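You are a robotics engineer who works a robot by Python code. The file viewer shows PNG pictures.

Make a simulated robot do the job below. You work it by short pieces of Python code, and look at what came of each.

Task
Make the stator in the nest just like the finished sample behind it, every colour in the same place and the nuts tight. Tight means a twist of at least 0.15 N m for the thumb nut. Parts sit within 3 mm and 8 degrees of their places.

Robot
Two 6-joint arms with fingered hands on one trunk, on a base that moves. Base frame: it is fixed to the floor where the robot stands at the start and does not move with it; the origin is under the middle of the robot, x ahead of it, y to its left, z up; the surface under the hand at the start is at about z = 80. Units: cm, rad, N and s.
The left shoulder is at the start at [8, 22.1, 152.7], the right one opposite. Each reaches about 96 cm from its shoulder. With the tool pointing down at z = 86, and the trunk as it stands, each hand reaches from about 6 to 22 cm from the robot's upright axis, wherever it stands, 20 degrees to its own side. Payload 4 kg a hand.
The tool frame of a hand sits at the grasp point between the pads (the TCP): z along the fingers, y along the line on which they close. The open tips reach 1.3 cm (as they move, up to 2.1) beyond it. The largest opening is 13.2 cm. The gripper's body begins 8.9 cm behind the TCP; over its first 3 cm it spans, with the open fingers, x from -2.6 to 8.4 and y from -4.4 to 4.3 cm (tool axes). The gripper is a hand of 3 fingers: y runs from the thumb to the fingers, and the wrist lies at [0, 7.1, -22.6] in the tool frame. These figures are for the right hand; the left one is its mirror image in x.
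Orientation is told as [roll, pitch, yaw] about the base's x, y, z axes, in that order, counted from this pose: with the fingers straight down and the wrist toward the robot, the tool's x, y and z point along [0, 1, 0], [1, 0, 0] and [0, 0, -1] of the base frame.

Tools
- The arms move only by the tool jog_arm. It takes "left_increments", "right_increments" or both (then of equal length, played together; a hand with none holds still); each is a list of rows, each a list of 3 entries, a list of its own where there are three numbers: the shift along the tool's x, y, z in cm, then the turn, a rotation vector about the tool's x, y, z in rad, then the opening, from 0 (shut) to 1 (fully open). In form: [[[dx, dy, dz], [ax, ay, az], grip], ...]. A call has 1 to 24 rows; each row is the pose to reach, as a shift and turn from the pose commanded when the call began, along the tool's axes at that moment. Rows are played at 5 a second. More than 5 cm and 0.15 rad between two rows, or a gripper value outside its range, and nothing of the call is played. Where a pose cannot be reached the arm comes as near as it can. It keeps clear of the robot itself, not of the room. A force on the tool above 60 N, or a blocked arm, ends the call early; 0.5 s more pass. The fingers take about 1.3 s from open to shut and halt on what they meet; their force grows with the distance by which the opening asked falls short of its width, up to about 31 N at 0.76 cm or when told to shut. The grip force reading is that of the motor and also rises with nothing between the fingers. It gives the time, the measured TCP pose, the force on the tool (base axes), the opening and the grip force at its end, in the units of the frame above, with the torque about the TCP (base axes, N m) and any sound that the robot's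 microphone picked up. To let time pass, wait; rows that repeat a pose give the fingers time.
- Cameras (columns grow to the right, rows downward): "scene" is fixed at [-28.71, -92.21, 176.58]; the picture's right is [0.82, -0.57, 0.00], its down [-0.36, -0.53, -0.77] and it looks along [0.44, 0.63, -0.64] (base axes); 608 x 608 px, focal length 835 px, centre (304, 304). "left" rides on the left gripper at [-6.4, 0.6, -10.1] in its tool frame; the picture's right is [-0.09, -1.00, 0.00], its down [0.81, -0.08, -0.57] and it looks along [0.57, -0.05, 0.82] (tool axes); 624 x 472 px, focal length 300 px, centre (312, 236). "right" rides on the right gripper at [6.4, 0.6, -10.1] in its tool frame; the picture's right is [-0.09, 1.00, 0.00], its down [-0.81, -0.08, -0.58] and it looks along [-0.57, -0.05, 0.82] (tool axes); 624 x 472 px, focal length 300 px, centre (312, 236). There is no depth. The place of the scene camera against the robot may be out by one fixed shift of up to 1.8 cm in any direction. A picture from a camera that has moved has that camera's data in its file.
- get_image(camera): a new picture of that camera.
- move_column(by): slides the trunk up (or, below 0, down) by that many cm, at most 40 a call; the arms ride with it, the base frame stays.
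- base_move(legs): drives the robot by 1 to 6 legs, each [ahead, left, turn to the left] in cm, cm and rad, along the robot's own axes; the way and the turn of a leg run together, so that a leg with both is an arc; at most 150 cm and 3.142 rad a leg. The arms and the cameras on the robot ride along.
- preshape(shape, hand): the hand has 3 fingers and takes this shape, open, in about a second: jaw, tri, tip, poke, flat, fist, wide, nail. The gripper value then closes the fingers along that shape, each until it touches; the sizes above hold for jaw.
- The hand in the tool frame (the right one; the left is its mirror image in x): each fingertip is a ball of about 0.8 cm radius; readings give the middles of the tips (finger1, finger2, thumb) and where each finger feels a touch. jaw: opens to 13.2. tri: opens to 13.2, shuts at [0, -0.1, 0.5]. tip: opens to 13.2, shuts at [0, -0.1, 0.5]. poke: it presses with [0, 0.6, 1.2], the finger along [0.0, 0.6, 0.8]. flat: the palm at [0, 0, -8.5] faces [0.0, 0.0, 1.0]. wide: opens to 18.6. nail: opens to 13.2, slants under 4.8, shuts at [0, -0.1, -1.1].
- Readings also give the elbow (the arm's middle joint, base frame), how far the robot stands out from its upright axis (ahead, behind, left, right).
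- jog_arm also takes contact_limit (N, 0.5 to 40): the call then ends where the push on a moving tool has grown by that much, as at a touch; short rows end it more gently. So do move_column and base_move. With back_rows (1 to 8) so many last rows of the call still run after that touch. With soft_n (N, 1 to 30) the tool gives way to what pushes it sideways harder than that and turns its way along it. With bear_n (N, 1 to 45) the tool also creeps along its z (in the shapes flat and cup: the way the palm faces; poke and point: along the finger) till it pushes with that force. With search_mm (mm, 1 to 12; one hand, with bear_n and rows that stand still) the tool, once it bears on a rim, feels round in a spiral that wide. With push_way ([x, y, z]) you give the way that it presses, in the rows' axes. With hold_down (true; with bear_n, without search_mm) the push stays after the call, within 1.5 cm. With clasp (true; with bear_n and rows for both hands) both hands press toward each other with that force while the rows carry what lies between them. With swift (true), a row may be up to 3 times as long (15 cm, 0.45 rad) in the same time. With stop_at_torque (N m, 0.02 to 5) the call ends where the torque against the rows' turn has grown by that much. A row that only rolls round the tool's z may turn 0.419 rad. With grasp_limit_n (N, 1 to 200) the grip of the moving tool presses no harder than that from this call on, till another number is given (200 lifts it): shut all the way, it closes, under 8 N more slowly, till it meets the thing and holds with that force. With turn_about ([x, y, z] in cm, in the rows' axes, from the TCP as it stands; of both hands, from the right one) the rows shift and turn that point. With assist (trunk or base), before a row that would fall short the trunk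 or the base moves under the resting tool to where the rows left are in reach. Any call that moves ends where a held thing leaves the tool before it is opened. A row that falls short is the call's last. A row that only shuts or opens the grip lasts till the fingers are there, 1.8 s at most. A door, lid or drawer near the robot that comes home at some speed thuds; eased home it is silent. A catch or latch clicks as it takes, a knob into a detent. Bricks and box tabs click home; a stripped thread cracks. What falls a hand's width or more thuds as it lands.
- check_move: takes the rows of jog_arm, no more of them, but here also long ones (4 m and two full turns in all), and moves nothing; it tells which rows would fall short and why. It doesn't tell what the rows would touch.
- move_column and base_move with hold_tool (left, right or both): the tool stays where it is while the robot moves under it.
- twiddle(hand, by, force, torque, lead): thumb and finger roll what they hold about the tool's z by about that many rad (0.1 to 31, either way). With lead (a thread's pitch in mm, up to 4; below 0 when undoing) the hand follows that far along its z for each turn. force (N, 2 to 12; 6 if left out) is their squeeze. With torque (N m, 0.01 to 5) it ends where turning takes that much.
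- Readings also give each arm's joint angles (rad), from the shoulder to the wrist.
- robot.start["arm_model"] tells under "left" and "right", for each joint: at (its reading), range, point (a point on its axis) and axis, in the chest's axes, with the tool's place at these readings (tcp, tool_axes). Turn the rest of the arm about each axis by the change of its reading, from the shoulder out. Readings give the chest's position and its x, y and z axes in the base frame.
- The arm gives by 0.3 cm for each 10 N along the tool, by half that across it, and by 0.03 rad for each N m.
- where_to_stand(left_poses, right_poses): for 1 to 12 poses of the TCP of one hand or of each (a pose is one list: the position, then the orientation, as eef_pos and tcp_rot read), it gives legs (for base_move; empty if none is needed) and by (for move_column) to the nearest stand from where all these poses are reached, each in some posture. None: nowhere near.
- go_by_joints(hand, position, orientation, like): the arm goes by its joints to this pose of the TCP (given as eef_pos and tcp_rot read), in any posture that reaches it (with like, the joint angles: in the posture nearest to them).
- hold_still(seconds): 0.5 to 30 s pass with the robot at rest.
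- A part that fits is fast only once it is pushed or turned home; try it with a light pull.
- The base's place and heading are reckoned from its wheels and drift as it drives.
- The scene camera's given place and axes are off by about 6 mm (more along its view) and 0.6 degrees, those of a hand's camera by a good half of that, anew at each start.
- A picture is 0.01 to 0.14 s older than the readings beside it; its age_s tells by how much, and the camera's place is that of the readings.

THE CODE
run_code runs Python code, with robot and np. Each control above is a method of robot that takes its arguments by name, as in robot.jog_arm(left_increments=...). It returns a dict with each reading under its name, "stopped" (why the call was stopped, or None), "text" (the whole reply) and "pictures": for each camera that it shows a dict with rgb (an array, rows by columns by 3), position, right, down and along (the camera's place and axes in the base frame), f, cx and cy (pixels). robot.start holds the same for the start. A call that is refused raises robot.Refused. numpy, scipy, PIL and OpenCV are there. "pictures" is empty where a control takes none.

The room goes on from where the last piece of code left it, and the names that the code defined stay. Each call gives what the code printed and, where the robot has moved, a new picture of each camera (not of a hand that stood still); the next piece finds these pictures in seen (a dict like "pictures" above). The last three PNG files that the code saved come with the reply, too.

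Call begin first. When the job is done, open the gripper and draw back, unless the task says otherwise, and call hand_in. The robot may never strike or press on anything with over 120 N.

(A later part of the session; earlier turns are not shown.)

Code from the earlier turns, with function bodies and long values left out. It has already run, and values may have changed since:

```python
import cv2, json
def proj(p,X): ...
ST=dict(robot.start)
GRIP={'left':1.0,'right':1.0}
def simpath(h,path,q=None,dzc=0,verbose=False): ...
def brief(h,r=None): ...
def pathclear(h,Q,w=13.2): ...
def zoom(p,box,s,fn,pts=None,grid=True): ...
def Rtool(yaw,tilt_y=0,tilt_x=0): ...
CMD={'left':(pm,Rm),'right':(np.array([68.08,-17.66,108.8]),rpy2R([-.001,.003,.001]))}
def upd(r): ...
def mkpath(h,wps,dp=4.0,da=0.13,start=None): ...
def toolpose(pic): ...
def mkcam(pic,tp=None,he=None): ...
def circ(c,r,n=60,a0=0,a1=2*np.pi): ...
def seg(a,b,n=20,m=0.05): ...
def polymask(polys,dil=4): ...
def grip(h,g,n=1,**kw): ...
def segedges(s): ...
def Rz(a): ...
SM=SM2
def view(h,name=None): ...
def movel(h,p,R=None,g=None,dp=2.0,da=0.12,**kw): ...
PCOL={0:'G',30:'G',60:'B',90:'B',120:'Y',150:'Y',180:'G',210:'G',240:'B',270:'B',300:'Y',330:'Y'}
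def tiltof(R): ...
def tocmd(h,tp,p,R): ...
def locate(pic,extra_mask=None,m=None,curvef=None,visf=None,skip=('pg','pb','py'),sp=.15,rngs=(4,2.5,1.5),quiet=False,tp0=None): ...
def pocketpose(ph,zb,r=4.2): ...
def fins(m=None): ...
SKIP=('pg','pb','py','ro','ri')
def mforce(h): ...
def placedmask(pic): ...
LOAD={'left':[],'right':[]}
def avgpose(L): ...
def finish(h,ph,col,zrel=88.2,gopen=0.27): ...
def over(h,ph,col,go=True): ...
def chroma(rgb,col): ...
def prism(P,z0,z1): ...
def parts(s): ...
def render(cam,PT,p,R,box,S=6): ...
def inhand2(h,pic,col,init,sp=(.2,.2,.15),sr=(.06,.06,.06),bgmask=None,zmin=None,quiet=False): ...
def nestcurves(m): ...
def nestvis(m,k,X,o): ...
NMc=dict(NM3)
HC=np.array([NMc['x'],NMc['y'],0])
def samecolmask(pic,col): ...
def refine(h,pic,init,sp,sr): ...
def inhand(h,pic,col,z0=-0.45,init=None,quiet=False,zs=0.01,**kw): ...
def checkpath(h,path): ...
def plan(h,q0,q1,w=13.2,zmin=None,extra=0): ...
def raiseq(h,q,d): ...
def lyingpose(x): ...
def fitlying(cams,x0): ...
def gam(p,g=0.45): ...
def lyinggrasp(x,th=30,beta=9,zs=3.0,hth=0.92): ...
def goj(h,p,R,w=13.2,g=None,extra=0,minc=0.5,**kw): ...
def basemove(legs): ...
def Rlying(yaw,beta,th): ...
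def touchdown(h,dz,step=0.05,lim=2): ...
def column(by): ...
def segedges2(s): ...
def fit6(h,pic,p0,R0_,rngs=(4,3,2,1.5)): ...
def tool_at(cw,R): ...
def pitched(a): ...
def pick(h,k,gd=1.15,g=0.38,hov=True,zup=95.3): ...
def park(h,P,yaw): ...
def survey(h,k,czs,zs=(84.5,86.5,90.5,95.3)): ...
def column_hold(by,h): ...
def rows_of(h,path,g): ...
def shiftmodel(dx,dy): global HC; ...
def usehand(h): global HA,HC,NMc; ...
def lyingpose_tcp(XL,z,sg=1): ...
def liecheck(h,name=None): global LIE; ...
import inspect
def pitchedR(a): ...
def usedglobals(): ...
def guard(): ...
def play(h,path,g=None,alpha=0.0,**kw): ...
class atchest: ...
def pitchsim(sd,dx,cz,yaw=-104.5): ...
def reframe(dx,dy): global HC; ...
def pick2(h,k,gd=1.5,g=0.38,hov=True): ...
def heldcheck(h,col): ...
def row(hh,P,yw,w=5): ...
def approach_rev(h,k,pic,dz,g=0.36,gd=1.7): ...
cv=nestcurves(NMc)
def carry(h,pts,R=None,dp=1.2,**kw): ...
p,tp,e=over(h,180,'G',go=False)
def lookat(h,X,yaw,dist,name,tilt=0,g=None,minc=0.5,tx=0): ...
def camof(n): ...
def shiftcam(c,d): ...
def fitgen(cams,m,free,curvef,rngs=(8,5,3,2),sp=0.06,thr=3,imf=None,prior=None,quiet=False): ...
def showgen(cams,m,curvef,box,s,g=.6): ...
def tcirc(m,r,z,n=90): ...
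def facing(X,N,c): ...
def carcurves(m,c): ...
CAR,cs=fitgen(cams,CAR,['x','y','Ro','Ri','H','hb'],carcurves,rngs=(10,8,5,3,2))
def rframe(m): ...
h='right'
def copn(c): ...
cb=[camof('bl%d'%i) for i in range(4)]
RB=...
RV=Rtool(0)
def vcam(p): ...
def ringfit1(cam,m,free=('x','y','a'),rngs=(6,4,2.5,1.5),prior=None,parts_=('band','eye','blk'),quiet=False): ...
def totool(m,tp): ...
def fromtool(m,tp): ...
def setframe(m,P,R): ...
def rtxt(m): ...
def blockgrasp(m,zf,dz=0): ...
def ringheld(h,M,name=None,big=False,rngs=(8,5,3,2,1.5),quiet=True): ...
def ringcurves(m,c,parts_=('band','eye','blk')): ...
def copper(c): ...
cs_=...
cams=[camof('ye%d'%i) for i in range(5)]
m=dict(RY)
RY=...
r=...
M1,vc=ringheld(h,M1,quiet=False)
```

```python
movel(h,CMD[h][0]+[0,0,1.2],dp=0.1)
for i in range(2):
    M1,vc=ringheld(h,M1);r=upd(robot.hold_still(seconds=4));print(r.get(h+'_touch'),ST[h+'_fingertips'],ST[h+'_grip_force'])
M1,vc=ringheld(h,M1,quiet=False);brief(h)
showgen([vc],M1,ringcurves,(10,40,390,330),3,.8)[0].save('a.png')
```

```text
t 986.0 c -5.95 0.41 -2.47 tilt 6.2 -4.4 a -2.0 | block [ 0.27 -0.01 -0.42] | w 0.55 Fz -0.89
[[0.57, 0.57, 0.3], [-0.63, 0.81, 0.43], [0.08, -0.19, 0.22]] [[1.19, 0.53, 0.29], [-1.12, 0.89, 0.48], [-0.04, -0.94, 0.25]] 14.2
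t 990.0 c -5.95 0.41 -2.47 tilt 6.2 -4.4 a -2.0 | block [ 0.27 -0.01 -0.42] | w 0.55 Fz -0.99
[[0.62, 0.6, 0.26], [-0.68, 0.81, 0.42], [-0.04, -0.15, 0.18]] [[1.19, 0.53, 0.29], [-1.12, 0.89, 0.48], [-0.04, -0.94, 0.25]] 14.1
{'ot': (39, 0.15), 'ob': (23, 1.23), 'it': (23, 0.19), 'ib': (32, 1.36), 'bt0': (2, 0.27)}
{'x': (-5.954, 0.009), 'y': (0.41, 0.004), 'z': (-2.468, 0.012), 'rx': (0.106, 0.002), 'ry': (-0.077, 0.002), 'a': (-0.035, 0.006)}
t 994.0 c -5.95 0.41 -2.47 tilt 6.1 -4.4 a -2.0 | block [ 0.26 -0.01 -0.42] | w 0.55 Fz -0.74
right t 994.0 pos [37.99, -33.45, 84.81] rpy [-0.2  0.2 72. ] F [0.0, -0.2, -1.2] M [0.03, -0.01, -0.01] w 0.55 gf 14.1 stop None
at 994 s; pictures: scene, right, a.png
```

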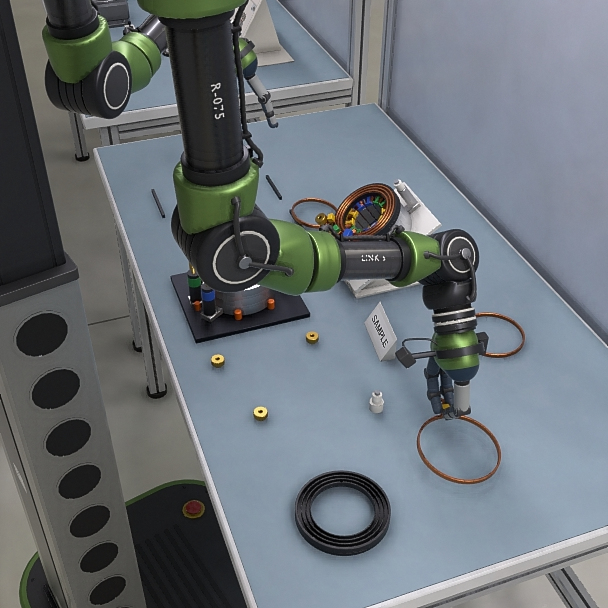

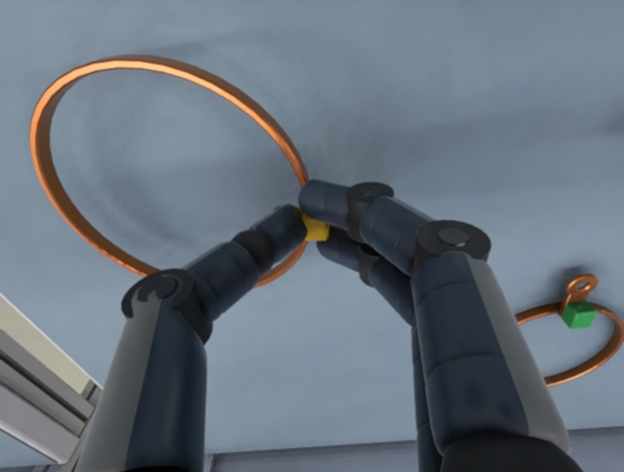

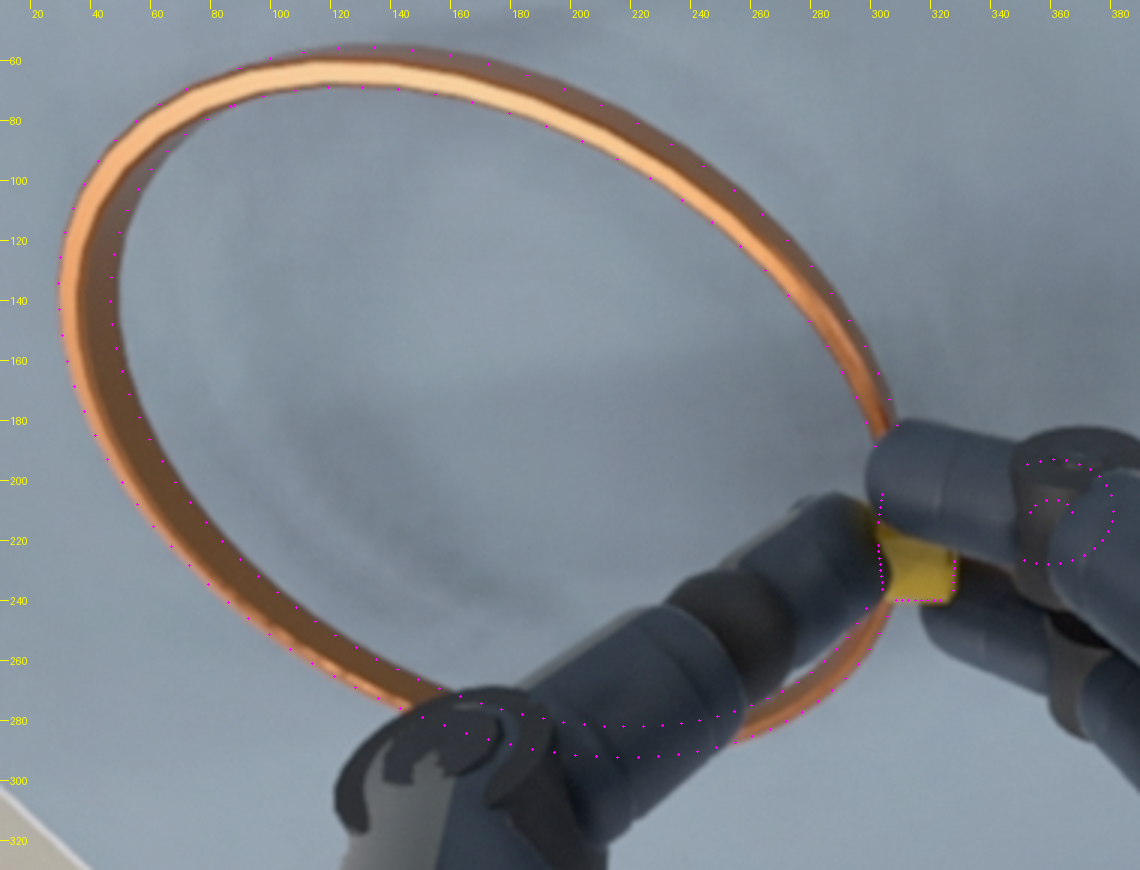

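```python
def toolforring(M,P,a):
    """tool pose that puts the held ring (M, virtual tool frame) level at P with lug direction a"""
    Pm,Rm=rframe(M);T=Rz(a)@Rm.T;return np.array(P,float)-T@Pm,T@RV
P,R=toolforring(M1,(35.9,-39.3,81.3),np.radians(72));print(P,tiltof(R))
movel(h,P,R,dp=0.3,da=0.02)
M1,vc=ringheld(h,M1);p,cam=view(h);print('world',rtxt(fromtool(M1,toolpose(p))))
movel(h,CMD[h][0]+[0,0,-0.7],dp=0.1)
r=touchdown(h,0.8,step=0.04,lim=1.5)
M1,vc=ringheld(h,M1);p,cam=view(h);W=fromtool(M1,toolpose(p));print('world',rtxt(W))
r=grip(h,0.085,n=2);brief(h)
M2,vc=ringheld(h,M1);p,cam=view(h);print('world',rtxt(fromtool(M2,toolpose(p))))
showgen([vc],M2,ringcurves,(10,40,390,330),3,.8)[0].save('a.png')
```

```text
[ 37.751 -33.456  83.332] 7.502399947729834
t 996.0 c -5.95 0.41 -2.47 tilt 6.0 -4.5 a -1.9 | block [ 0.27  0.01 -0.41] | w 0.55 Fz -0.74
world c 35.93 -39.26 81.29 tilt 0.3 -0.2 a 72.4
  >> ["stopped in row 18 (right hand): the force on the tool changed by as much as was asked; the commanded pose now lies on the row's line, as far along as the tool got"]
  stop/dev: stopped in row 18 (right hand): the force on the tool changed by as much as was asked; the commanded pose now lies on the row's line, as far along as the tool got [-0.051  0.036  0.308  0.29  -0.022  0.223]
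tcp [ 37.7  -33.42  82.14] F [0.6, -0.7, -0.3] tips z [np.float64(81.81), np.float64(81.72), np.float64(81.96)] touch [[0.55, 0.57, 0.32], [-0.68, 0.82, 0.38], [-0.02, -0.2, 0.24]] [np.float64(81.72), np.float64(81.78), np.float64(81.92)] tips [[1.2, 0.4, 0.18], [-1.12, 0.89, 0.48], [-0.04, -0.94, 0.25]]
t 1001.8 c -5.95 0.38 -2.40 tilt 6.3 -4.0 a -1.8 | block [ 0.28 -0.02 -0.39] | w 0.56 Fz -0.74
world c 35.90 -39.23 80.22 tilt -0.1 0.2 a 72.5
right t 1003.2 pos [37.74, -33.52, 82.07] rpy [-6.1  4.2 74. ] F [0.2, -0.9, 3.1] M [0.01, -0.03, 0.03] w 1.19 gf 0.1 stop None
t 1003.2 c -5.71 0.58 -2.03 tilt 6.0 0.4 a -3.7 | block [ 0.65  0.   -0.53] | w 1.19 Fz 1.94
world c 35.77 -38.94 80.48 tilt -4.5 1.2 a 70.3
at 1003 s; pictures: scene, right, a.png
```

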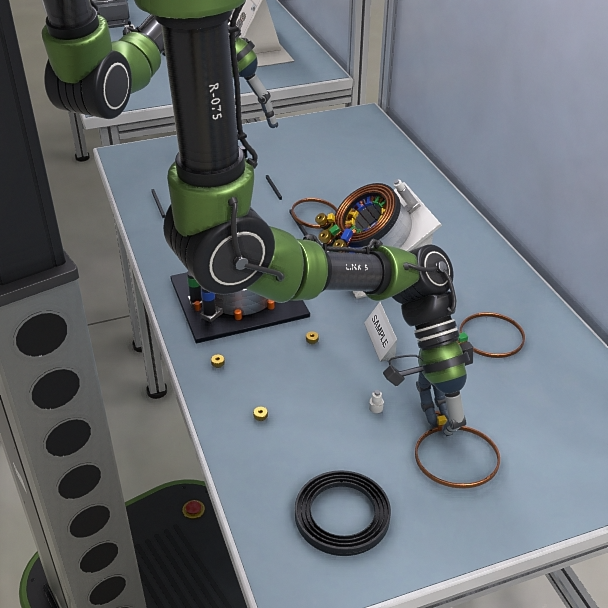

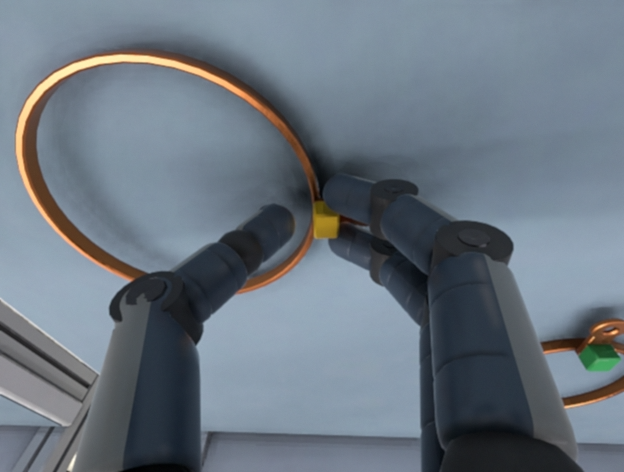

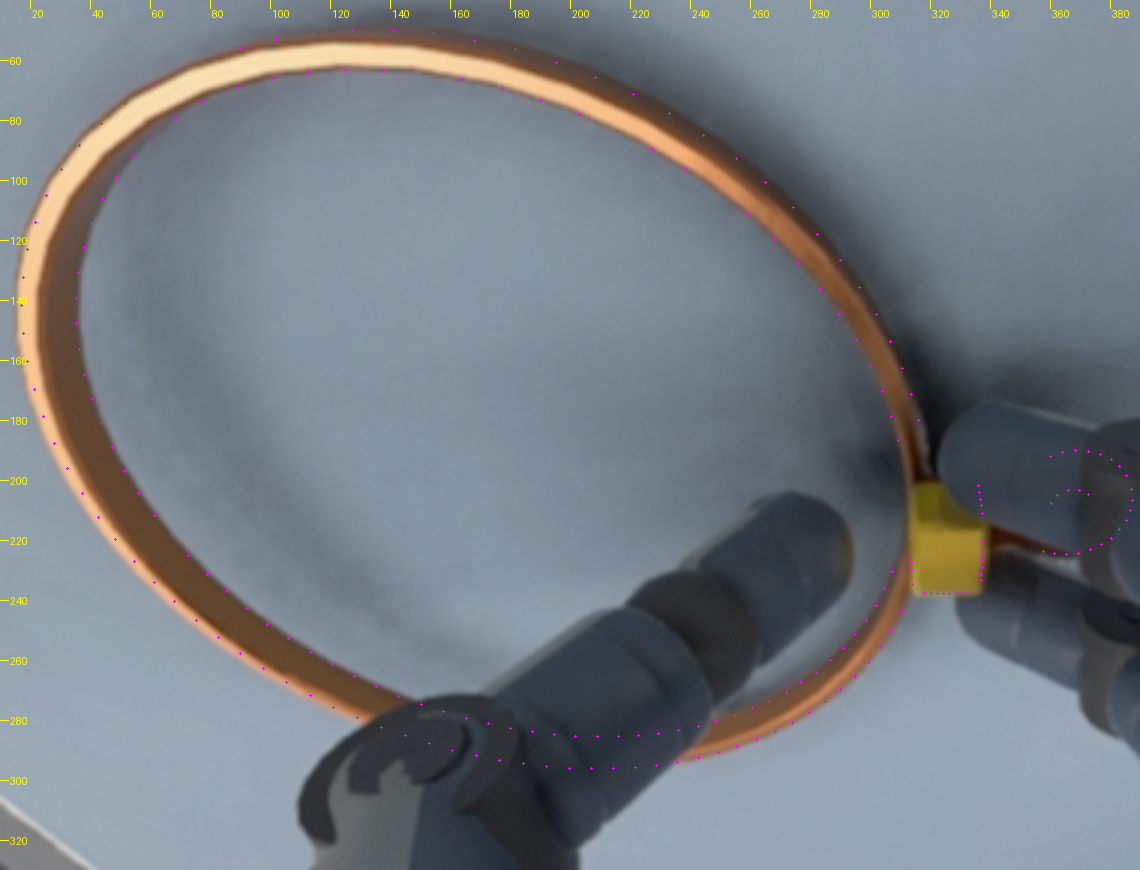

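```python
movel(h,CMD[h][0]+[0,0,0.3],dp=0.1);grip(h,0.17,n=1);brief(h)
movel(h,CMD[h][0]+[0,0,1.0],dp=0.15);brief(h)
movel(h,CMD[h][0]+[0,0,3.0],dp=0.6)
p,cam=view(h);RY=ringfit1(cam,dict(RY,x=35.8,y=-39.0,a=np.radians(70.5)),rngs=(10,6,3,2));print(rtxt(RY))
showgen([cam],RY,ringcurves,(60,40,400,300),3,.8)[0].save('a.png')
for yw in(-104.6,-90,-120):
    print(yw,row('right',(16.06,-37.46,81),yw,14),'|',row('right',(16.06,-37.46,86),yw,14),'|',row('right',(HC[0],HC[1],87),yw,14),'|',row('right',(HC[0],HC[1],93),yw,14))
```

```text
right t 1005.4 pos [37.76, -33.48, 82.37] rpy [-6.   4.1 74. ] F [0.0, 0.4, 1.5] M [0.05, -0.04, 0.05] w 2.4 gf 0.0 stop None
right t 1007.4 pos [37.96, -33.55, 83.55] rpy [-6.   4.2 74. ] F [0.8, -1.3, -0.4] M [-0.01, 0.03, -0.03] w 2.21 gf 0.0 stop None
{'ot': (46, 0.16), 'ob': (25, 0.48), 'it': (25, 0.28), 'ib': (49, 1.21), 'e': (10, 0.52), 'h': (4, 0.53), 'bt0': (6, 0.22), 'bv0': (5, 0.66), 'bt1': (1, 0.76), 'bv2': (5, 0.89)}
{'x': (35.104, 0.005), 'y': (-38.463, 0.006), 'a': (1.094, 0.002)}
c 35.10 -38.46 80.18 tilt 0.0 0.0 a 62.7
-104.6 t0 q3 1.41 s36.7 w46.0 n35.5 b6 | t0 q3 1.62 s36.7 w46.0 n34.8 b4 | t0 q3 1.43 s6.8 w45.8 n-0.5 b11 | t0 q3 1.65 s10.9 w45.8 n2.7 b11
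-90 t0 q3 1.39 s37.7 w46.1 n35.8 b6 | t0 q3 1.60 s37.7 w46.1 n35.3 b4 | t0 q3 1.40 s6.9 w45.8 n-0.6 b11 | t0 q3 1.63 s10.6 w45.8 n2.5 b11
-120 t0 q3 1.43 s36.2 w46.4 n34.9 b5 | t0 q3 1.64 s36.2 w46.4 n34.3 b4 | -- | --
at 1009 s; pictures: scene, right, a.png
```

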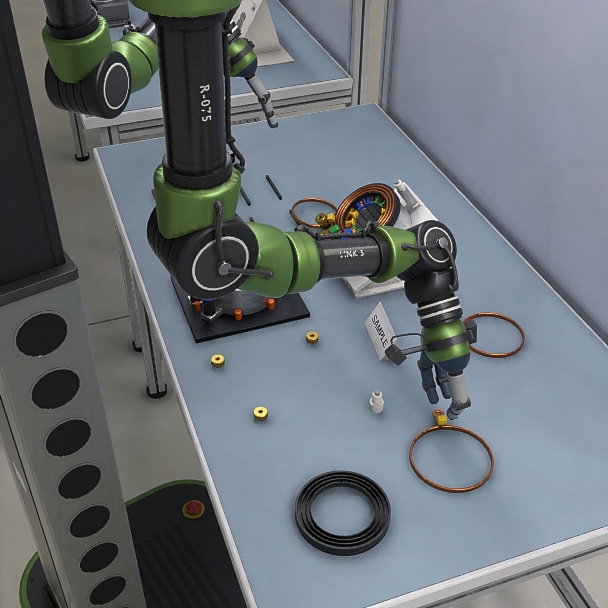

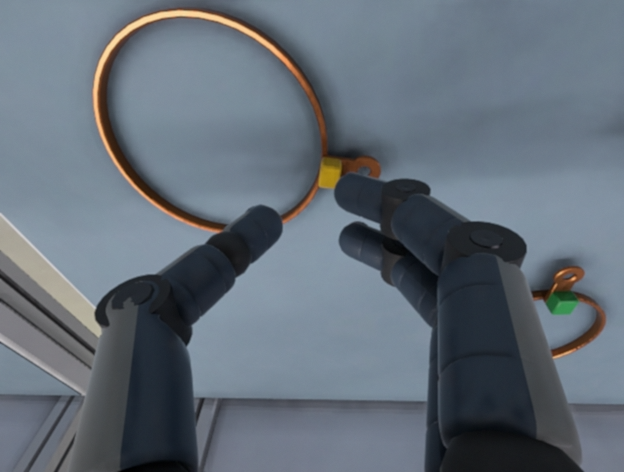

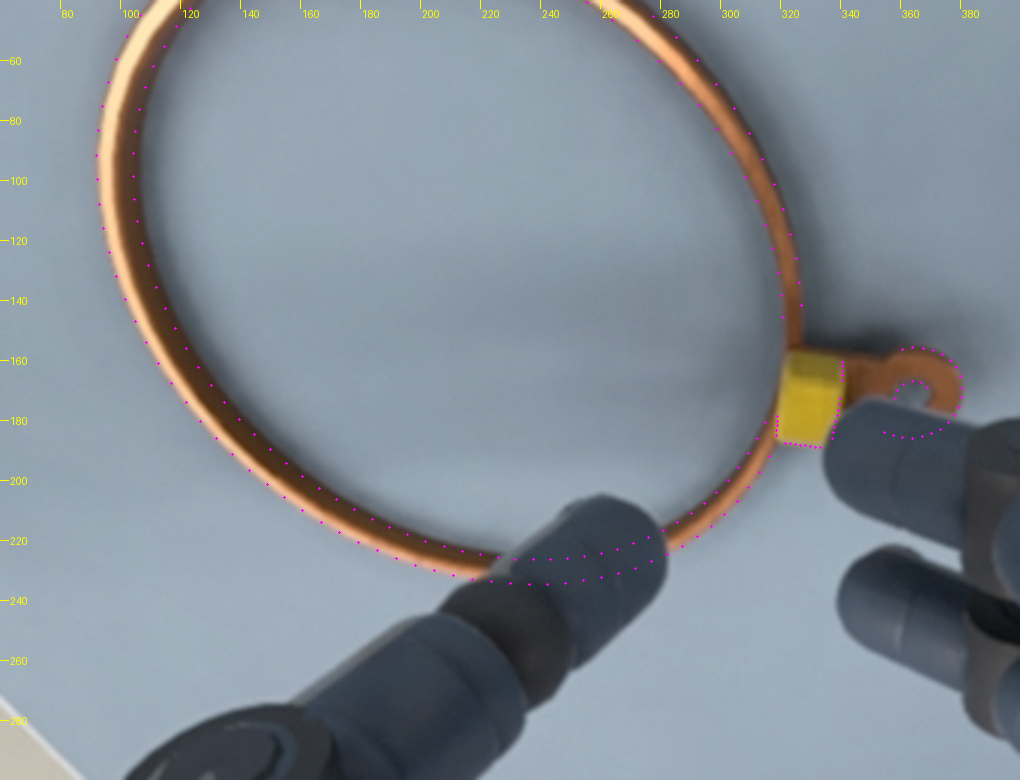

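```python
movel(h,CMD[h][0]+[0,0,5])
goj(h,np.array([30,-30,95.]),Rtool(-92),extra=1)
r=upd(robot.preshape(shape='wide',hand=h));GRIP[h]=1.0;print(ST[h+'_fingertips'],ST[h+'_grip_width'])
for g in(0.68,0.78): grip(h,g);print(g,ST[h+'_fingertips'],ST[h+'_grip_width'])
goj(h,np.array([CAR['x'],CAR['y'],85.]),Rtool(-92),w=15)
def carfit(cam,m,free=('x','y'),rngs=(6,4,2.5,1.5),prior=None,quiet=False):
    mm,cs=fitgen([cam],m,list(free),carcurves,rngs=rngs,sp=1e-3,prior=prior,quiet=quiet);return mm
p,cam=view(h);CAR['a']=0.;CAR['rx']=CAR['ry']=0.
C1=carfit(cam,CAR);print('in tool',rtxt(totool(C1,toolpose(p))))
showgen([cam],C1,carcurves,(100,30,524,400),2.5,.6)[0].save('a.png')
```

```text
[[1.16, 9.94, -1.06], [-1.26, 9.83, -0.99], [-0.01, -10.26, -1.38]] 18.4
0.68 [[1.22, 7.15, 0.58], [-1.23, 7.14, 0.5], [-0.05, -7.21, 0.37]] 12.71
0.78 [[1.21, 8.05, 0.18], [-1.2, 8.04, 0.25], [0.06, -8.13, 0.01]] 14.58
{'ot': (73, 0.72), 'it': (22, 0.2), 'ib': (45, 0.32)}
{'x': (16.019, 0.006), 'y': (-37.409, 0.006)}
in tool c -0.11 -0.02 -4.82 tilt 0.0 0.0 a 92.1
at 1022 s; pictures: scene, right, a.png
```

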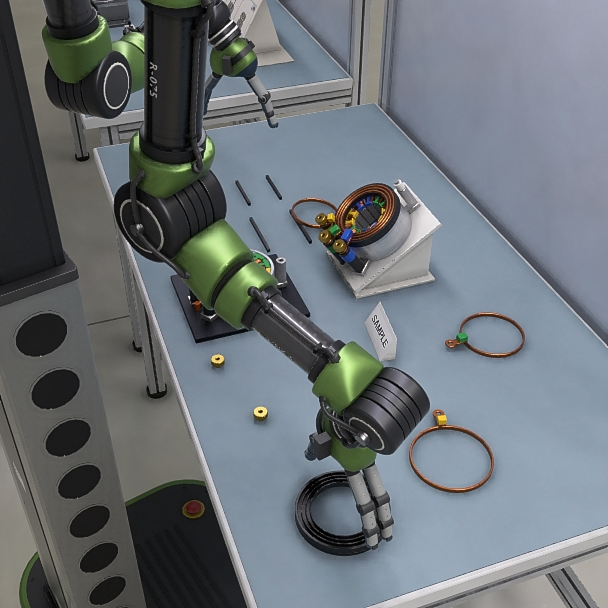

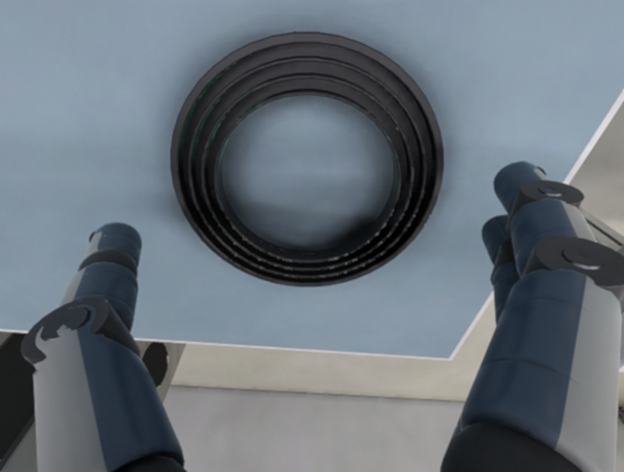

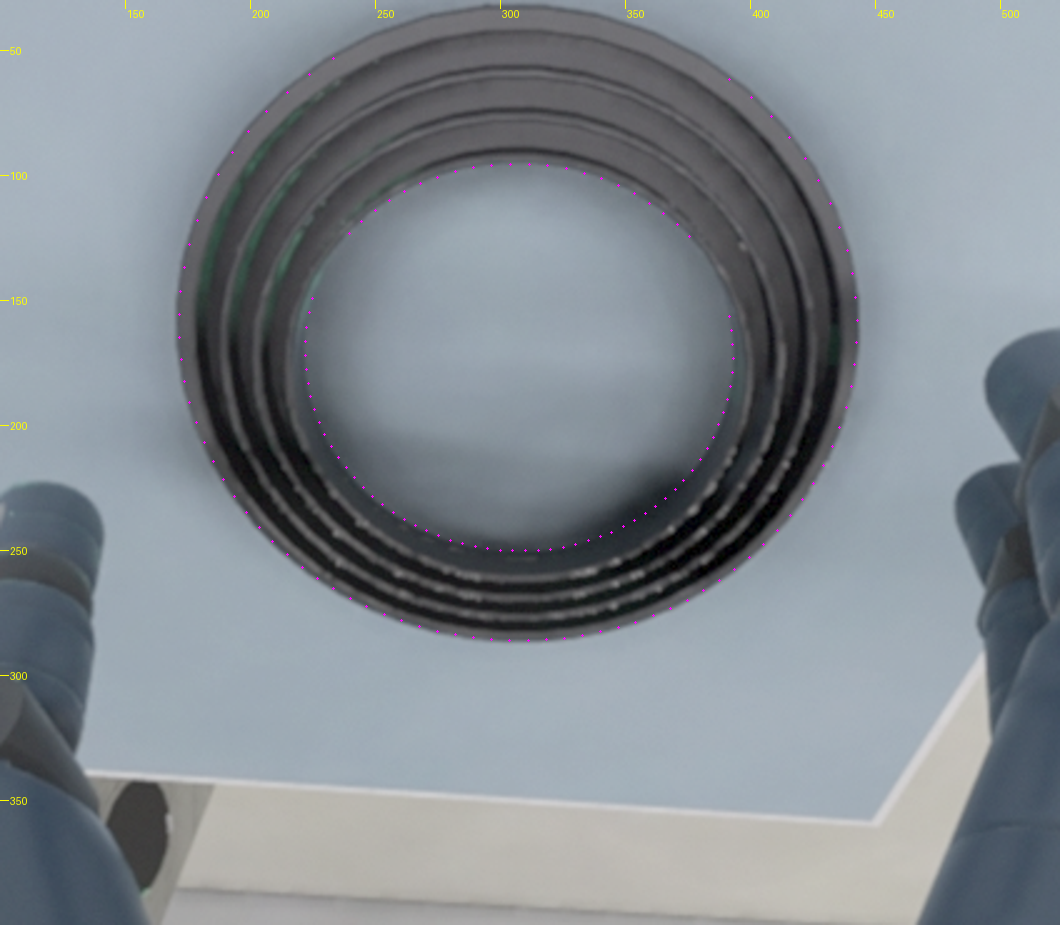

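```python
def carheld(h,M,name=None,rngs=(5,3,2,1.5),quiet=True):
    p,cam=view(h,name);vc=vcam(p)
    M=carfit(vc,M,('x','y','z','rx','ry'),rngs=rngs,prior=dict(x=.3,y=.3,z=.3,rx=.03,ry=.03),quiet=quiet)
    print('t',ST['t'],rtxt(M),'| w',ST[h+'_grip_width'],'Fz',mforce(h)[2]);return M,vc
grip(h,0.75)
pc,Rc=tocmd(h,toolpose(p),np.array([C1['x'],C1['y'],81.42]),Rtool(-92))
movel(h,pc+[0,0,1.5],Rc,dp=0.6);r=movel(h,pc,Rc,dp=0.2,contact_limit=3);brief(h)
p,cam=view(h);MC,vc=carheld(h,totool(C1,toolpose(p)))
r=grip(h,0.0,grasp_limit_n=12,n=2);brief(h);print(r.get(h+'_touch'),ST[h+'_fingertips'])
MC,vc=carheld(h,MC)
movel(h,CMD[h][0]+[0,0,0.6],dp=0.15)
r=upd(robot.hold_still(seconds=4));print(r.get(h+'_touch'),ST[h+'_fingertips'])
MC,vc=carheld(h,MC,quiet=False)
showgen([vc],MC,carcurves,(100,0,524,400),2.5,.6)[0].save('a.png')
```

```text
right t 1026.3 pos [15.99, -37.37, 81.55] rpy [ -0.1  -0.1 -92.2] F [-0.7, -0.7, 0.0] M [0.01, 0.01, -0.04] w 13.72 gf 0.1 stop None
t 1026.3 c 0.14 0.01 -1.46 tilt 0.1 -0.0 a 92.1 | w 13.72 Fz -0.28
right t 1027.4 pos [16.0, -37.37, 81.57] rpy [ -0.1   0.1 -92.2] F [-0.3, 1.3, 1.9] M [0.03, -0.01, 0.0] w 12.69 gf 11.8 stop None
[[1.04, 6.53, 0.09], [-0.96, 6.54, 0.0], [0.0, -6.42, -0.11]] [[1.21, 7.1, 0.48], [-1.24, 7.14, 0.46], [-0.03, -7.17, 0.34]]
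t 1027.4 c 0.08 0.02 -1.47 tilt 0.2 -0.0 a 92.1 | w 12.69 Fz 0.43
[[0.96, 6.49, 0.18], [-1.03, 6.57, 0.06], [0.05, -6.42, -0.04]] [[1.21, 7.1, 0.48], [-1.24, 7.14, 0.46], [0.09, -7.1, 0.43]]
{'ot': (63, 0.16), 'it': (23, 0.18), 'ib': (20, 0.35)}
{'x': (0.096, 0.005), 'y': (0.029, 0.004), 'z': (-1.48, 0.008), 'rx': (0.004, 0.002), 'ry': (-0.004, 0.002)}
t 1032.6 c 0.10 0.03 -1.48 tilt 0.2 -0.2 a 92.1 | w 12.65 Fz -0.52
at 1033 s; pictures: scene, right, a.png
```

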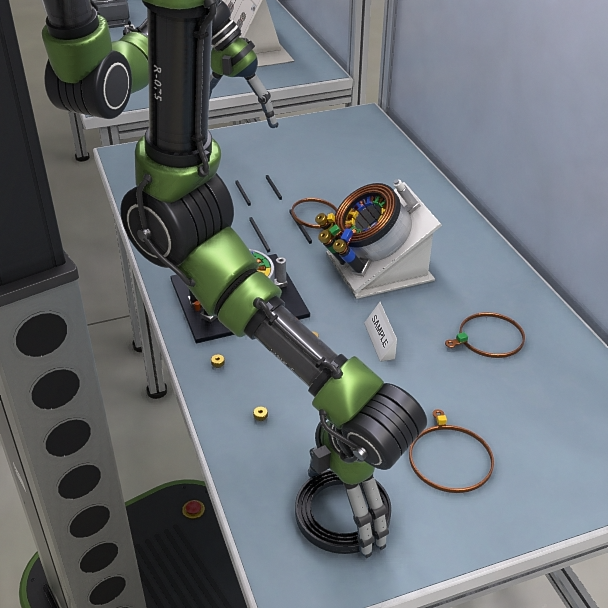

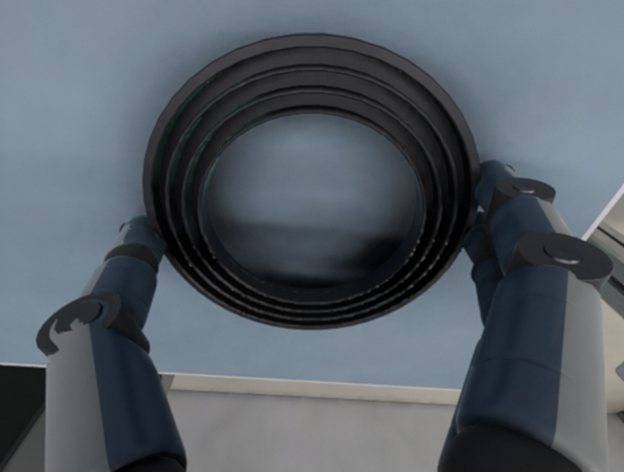

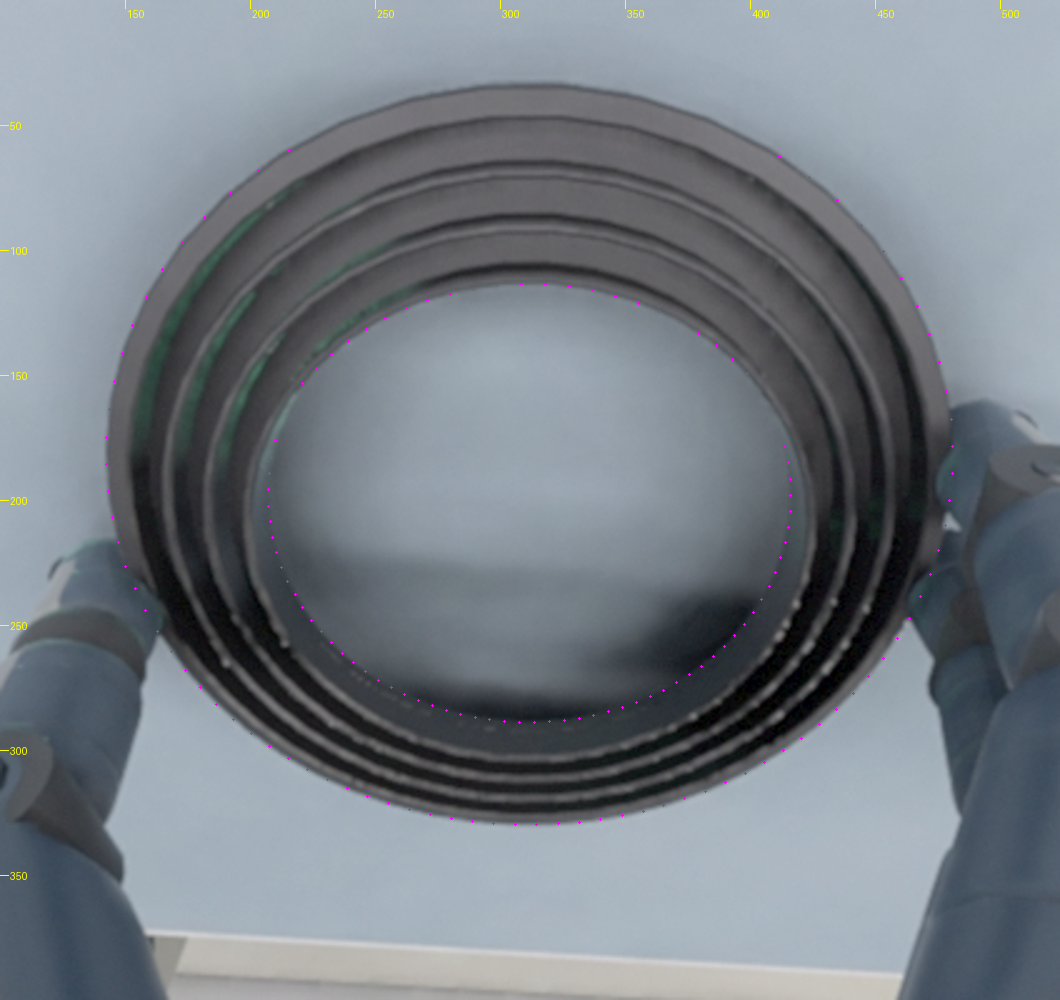

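```python
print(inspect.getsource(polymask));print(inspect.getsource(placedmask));print(SKIP)
pc,Rc=CMD[h];LOAD[h]=[]
carry(h,[(pc[0],pc[1],84.2)],dp=0.3);MC,vc=carheld(h,MC)
carry(h,[(22,-22,84.2),(25,-9,84.2)],dp=1.0);MC,vc=carheld(h,MC)
carry(h,[(25,-9,92.0)],dp=0.5);MC,vc=carheld(h,MC)
carry(h,[(HC[0],HC[1],92.0)],dp=1.0);MC,vc=carheld(h,MC)
def ringmask(cam,m,r0,r1,z0,z1,grow=2):
    im=np.zeros((472,624),np.uint8);P,R=rframe(m);a=np.linspace(0,2*np.pi,73)
    def pts(r,z): return proj(cam,np.c_[r*np.cos(a),r*np.sin(a),0*a+z]@R.T+P)
    Q=[pts(r,z) for r in(r0,r1) for z in(z0,z1)]
    for i in range(72):
        hull=cv2.convexHull(np.round(np.vstack([q[i:i+2] for q in Q])).astype(np.int32));cv2.fillConvexPoly(im,hull,1)
    return cv2.dilate(im,np.ones((2*grow+1,2*grow+1),np.uint8)).astype(np.float32)
import cv2
p,cam=view(h);mk=ringmask(vcam(p),MC,MC['Ri'],MC['Ro'],0,MC['H'])
tp=locate(p,np.maximum(mk,placedmask(p)),skip=SKIP,rngs=(5,3,2,1.5));W=fromtool(MC,tp);print(rtxt(W),HC)
cv=nestcurves(NMc);cam=mkcam(p,tp)
zoom(gam(p,.7),(100,0,524,400),2.5,'a.png',[proj(cam,v[0]) for k,v in cv.items() if k not in SKIP])
```

```text
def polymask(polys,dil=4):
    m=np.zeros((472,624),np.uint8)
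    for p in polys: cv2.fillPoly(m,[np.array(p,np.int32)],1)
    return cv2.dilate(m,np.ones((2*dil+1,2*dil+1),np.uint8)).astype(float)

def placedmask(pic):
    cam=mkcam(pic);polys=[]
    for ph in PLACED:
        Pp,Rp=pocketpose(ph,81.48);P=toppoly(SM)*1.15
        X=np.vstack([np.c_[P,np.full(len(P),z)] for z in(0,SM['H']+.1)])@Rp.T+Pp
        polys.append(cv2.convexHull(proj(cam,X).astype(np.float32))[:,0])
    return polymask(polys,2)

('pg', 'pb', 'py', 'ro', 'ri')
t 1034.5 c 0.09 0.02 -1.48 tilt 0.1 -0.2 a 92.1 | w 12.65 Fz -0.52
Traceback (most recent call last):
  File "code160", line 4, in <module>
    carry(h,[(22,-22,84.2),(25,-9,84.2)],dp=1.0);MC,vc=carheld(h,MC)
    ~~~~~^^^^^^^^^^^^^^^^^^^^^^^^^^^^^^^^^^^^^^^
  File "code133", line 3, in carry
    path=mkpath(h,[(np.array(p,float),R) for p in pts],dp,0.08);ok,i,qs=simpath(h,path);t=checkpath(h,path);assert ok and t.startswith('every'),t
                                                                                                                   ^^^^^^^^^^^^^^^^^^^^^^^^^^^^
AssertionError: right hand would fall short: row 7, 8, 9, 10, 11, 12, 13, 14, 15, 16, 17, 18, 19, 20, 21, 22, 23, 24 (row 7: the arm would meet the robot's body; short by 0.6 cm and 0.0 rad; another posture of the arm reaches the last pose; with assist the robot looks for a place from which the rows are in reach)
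at 1035 s; pictures: scene, right
```

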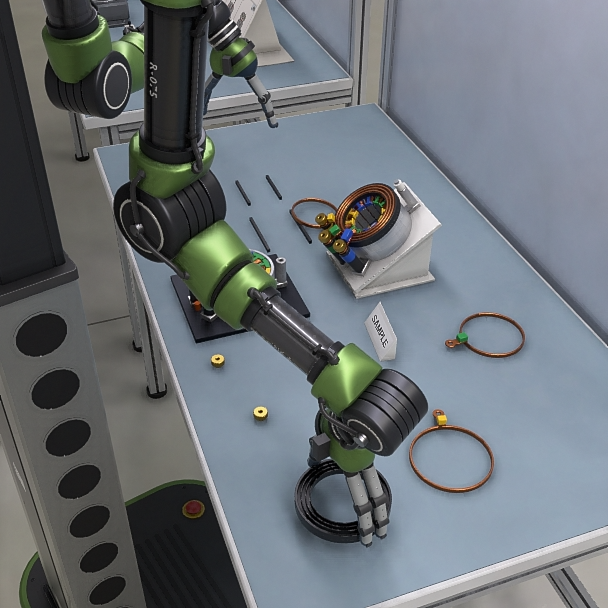

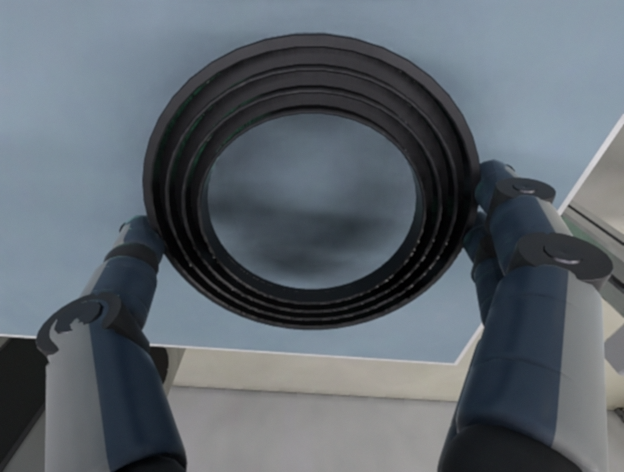

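```python
pts=[(26,-38,84.5),(28,-37,87.3),(31,-28,87.3),(31,-18,87.3),(30,-8,87.3)]
path=mkpath(h,[(np.array(p_,float),CMD[h][1]) for p_ in pts],1);ok,i,qs=simpath(h,path);print(ok,pathclear(h,qs,13),checkpath(h,path))
carry(h,pts[:2],dp=0.6);MC,vc=carheld(h,MC)
carry(h,pts[2:],dp=1.0);MC,vc=carheld(h,MC)
carry(h,[(30,-8,92.0)],dp=0.5);MC,vc=carheld(h,MC)
carry(h,[(HC[0],HC[1],92.0)],dp=1.0);MC,vc=carheld(h,MC)
def ringmask(cam,m,r0,r1,z0,z1,grow=2):
    im=np.zeros((472,624),np.uint8);P,R=rframe(m);a=np.linspace(0,2*np.pi,73)
    def pts(r,z): return proj(cam,np.c_[r*np.cos(a),r*np.sin(a),0*a+z]@R.T+P)
    Q=[pts(r,z) for r in(r0,r1) for z in(z0,z1)]
    for i in range(72):
        hull=cv2.convexHull(np.round(np.vstack([q[i:i+2] for q in Q])).astype(np.int32));cv2.fillConvexPoly(im,hull,1)
    return cv2.dilate(im,np.ones((2*grow+1,2*grow+1),np.uint8)).astype(float)
p,cam=view(h);mk=ringmask(vcam(p),MC,MC['Ri'],MC['Ro'],0,MC['H'])
tp=locate(p,np.maximum(mk,placedmask(p)),skip=SKIP,rngs=(5,3,2,1.5));W=fromtool(MC,tp);print(rtxt(W),HC)
cv=nestcurves(NMc);cam=mkcam(p,tp)
zoom(gam(p,.7),(100,0,524,400),2.5,'a.png',[proj(cam,v[0]) for k,v in cv.items() if k not in SKIP])
```

```text
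True {'table': np.float64(2.9), 'wall': np.float64(33.9), 'sample': np.float64(8.4), 'nest': np.float64(4.2), 'body': np.float64(4.1)} every row is in reach
t 1039.5 c 0.10 0.02 -1.48 tilt 0.2 -0.1 a 92.1 | w 12.65 Fz -0.52
t 1046.7 c 0.10 0.03 -1.48 tilt 0.2 -0.1 a 92.1 | w 12.65 Fz -0.52
t 1049.3 c 0.10 0.03 -1.49 tilt 0.2 -0.0 a 92.1 | w 12.65 Fz -0.52
t 1054.6 c 0.10 0.06 -1.52 tilt -0.4 -0.1 a 92.1 | w 12.65 Fz -0.52
locate: shift [-0.103  0.061 -0.031] [-0.    -0.01  -0.037] {'hole': (6, 0.61), 'boss': (9, 0.24), 'n0': (6, 0.4), 'n2': (6, 0.07), 'n3': (2, 0.22), 'sil': (27, 0.24)}
c 28.94 11.23 90.60 tilt -0.2 0.4 a -0.1 [28.898 11.243  0.   ]
at 1055 s; pictures: scene, right, a.png
```

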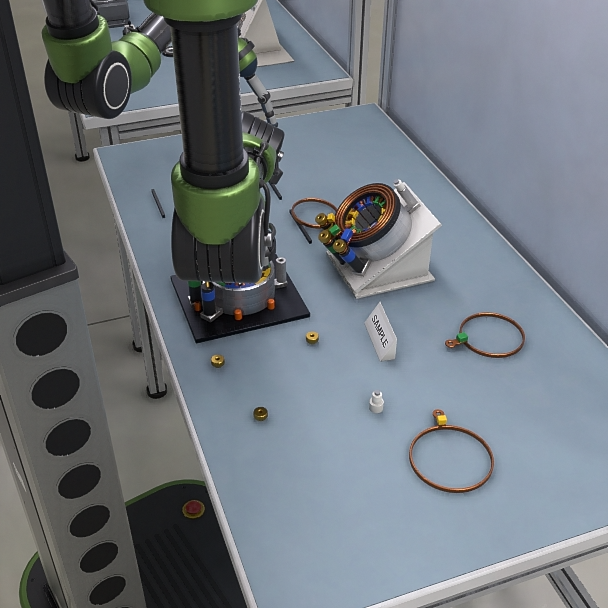

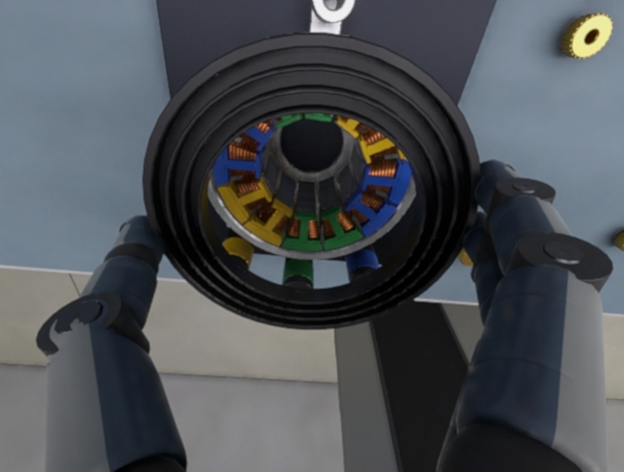

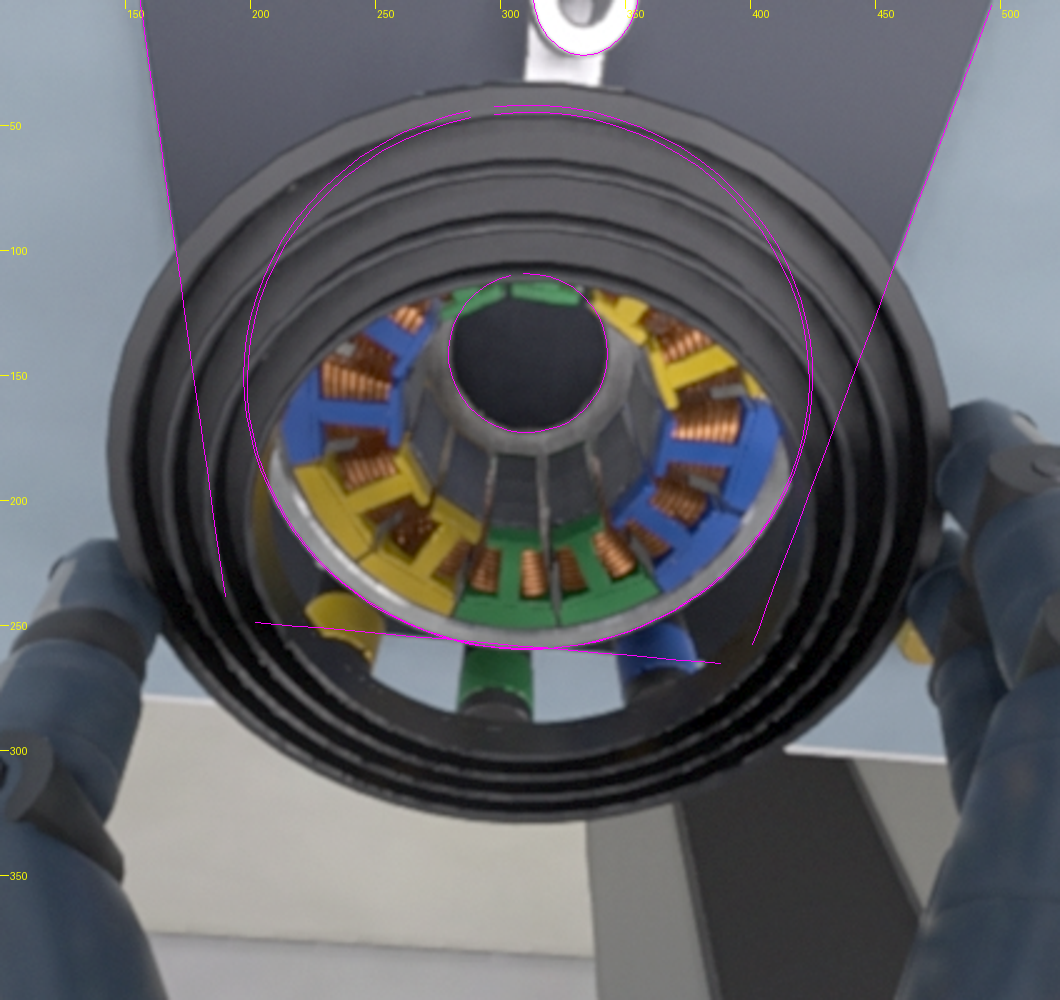

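```python
MC.update(x=0.10,y=0.03,z=-1.48,rx=np.radians(0.2),ry=np.radians(-0.1))
_TE=[e for e in segedges(SM) if e[3]=='top'];_TX=np.vstack([e[0] for e in _TE]);_TT=np.vstack([e[1] for e in _TE])
print(len(_TX))
def nest2(m,c):
    cv={};d=np.array([m['dx'],m['dy'],m['dz']]);o=c['position']-d
    for k,(X,T,pl) in nestcurves(NMc).items():
        if k in SKIP or k in m.get('skip',()): continue
        cv[k]=(X+d,T,pl,nestvis(NMc,k,X,o)&(np.ones(len(X),bool) if k!='hole' else holevis(X,o)))
    XX=[];TT=[]
    for ph in PCOL:
        Pp,Rp=pocketpose(ph,81.5);XX.append(_TX[::2]@Rp.T+Pp);TT.append(_TT[::2]@Rp.T)
    X=np.vstack(XX);r=np.hypot(X[:,0]-HC[0],X[:,1]-HC[1]);cv['teeth']=(X+d,np.vstack(TT),None,r<m.get('rmax',4.8))
    return cv
def holevis(X,o):
    Y=X+(o-X)*((86.7-X[:,2])/(o[2]-X[:,2]))[:,None];return np.hypot(Y[:,0]-HC[0],Y[:,1]-HC[1])<2.7
def locate2(p,mk=None,skip=(),rngs=(4,2.5,1.5),quiet=False,sp=.15):
    tp=toolpose(p);cam=mkcam(p,tp);cam['mask']=p['mask'] if mk is None else np.maximum(p['mask'],mk)
    m,cs=fitgen([cam],dict(dx=0.,dy=0.,dz=0.,skip=skip),['dx','dy','dz'],nest2,rngs=rngs,sp=1e-3,prior=dict(dx=sp,dy=sp,dz=sp),quiet=quiet,thr=4)
    return tp[0]-[m['dx'],m['dy'],m['dz']],tp[1]
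def carpos(name=None):
    p,cam=view(h,name);mk=ringmask(vcam(p),MC,MC['Ri'],MC['Ro'],0,MC['H']);tp=locate2(p,mk);W=fromtool(MC,tp)
    e=np.array([W['x'],W['y'],0])-HC;print('carrier off %.3f %.3f z %.2f tilt %.1f %.1f'%(e[0],e[1],W['z'],np.degrees(W['rx']),np.degrees(W['ry'])),'seen-cmd',tp[0]-CMD[h][0]);return p,tp,e,W
p,tp,e,W=carpos()
for z in(88.4,87.2):
    P,R=toolforring(MC,(HC[0],HC[1],z),W['a']);pc,Rc=tocmd(h,tp,P,R);r=play(h,mkpath(h,[(pc,Rc)],0.3)+[(pc,Rc)],contact_limit=3)
    p,tp,e,W=carpos()
cam=mkcam(p,tp);showgen([cam],dict(dx=0,dy=0,dz=0),nest2,(130,0,500,350),3,.7)[0].save('a.png')
```

```text
67
{'hole': (8, 0.37), 'boss': (9, 0.65), 'n0': (6, 1.03), 'n2': (6, 0.12), 'n3': (2, 0.19), 'sil': (33, 0.15), 'teeth': (151, 0.54)}
{'dx': (0.116, 0.008), 'dy': (-0.088, 0.005), 'dz': (0.06, 0.013)}
carrier off 0.006 0.012 z 90.60 tilt -0.2 -0.1 seen-cmd [-0.053  0.107  0.019]
{'hole': (6, 0.43), 'boss': (8, 1.43), 'n0': (7, 0.11), 'n2': (2, 1.92), 'teeth': (168, 0.57)}
{'dx': (-0.021, 0.009), 'dy': (-0.094, 0.005), 'dz': (-0.176, 0.014)}
carrier off 0.067 -0.000 z 88.62 tilt -0.1 -0.1 seen-cmd [0.012 0.11  0.239]
{'hole': (6, 1.12), 'boss': (7, 0.6), 'n0': (7, 1.02), 'n2': (7, 0.19), 'teeth': (135, 0.55)}
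{'dx': (0.061, 0.007), 'dy': (0.017, 0.005), 'dz': (-0.065, 0.014)}
carrier off -0.091 -0.086 z 87.09 tilt -0.2 -0.1 seen-cmd [-0.082  0.029  0.129]
at 1059 s; pictures: scene, right, a.png
```

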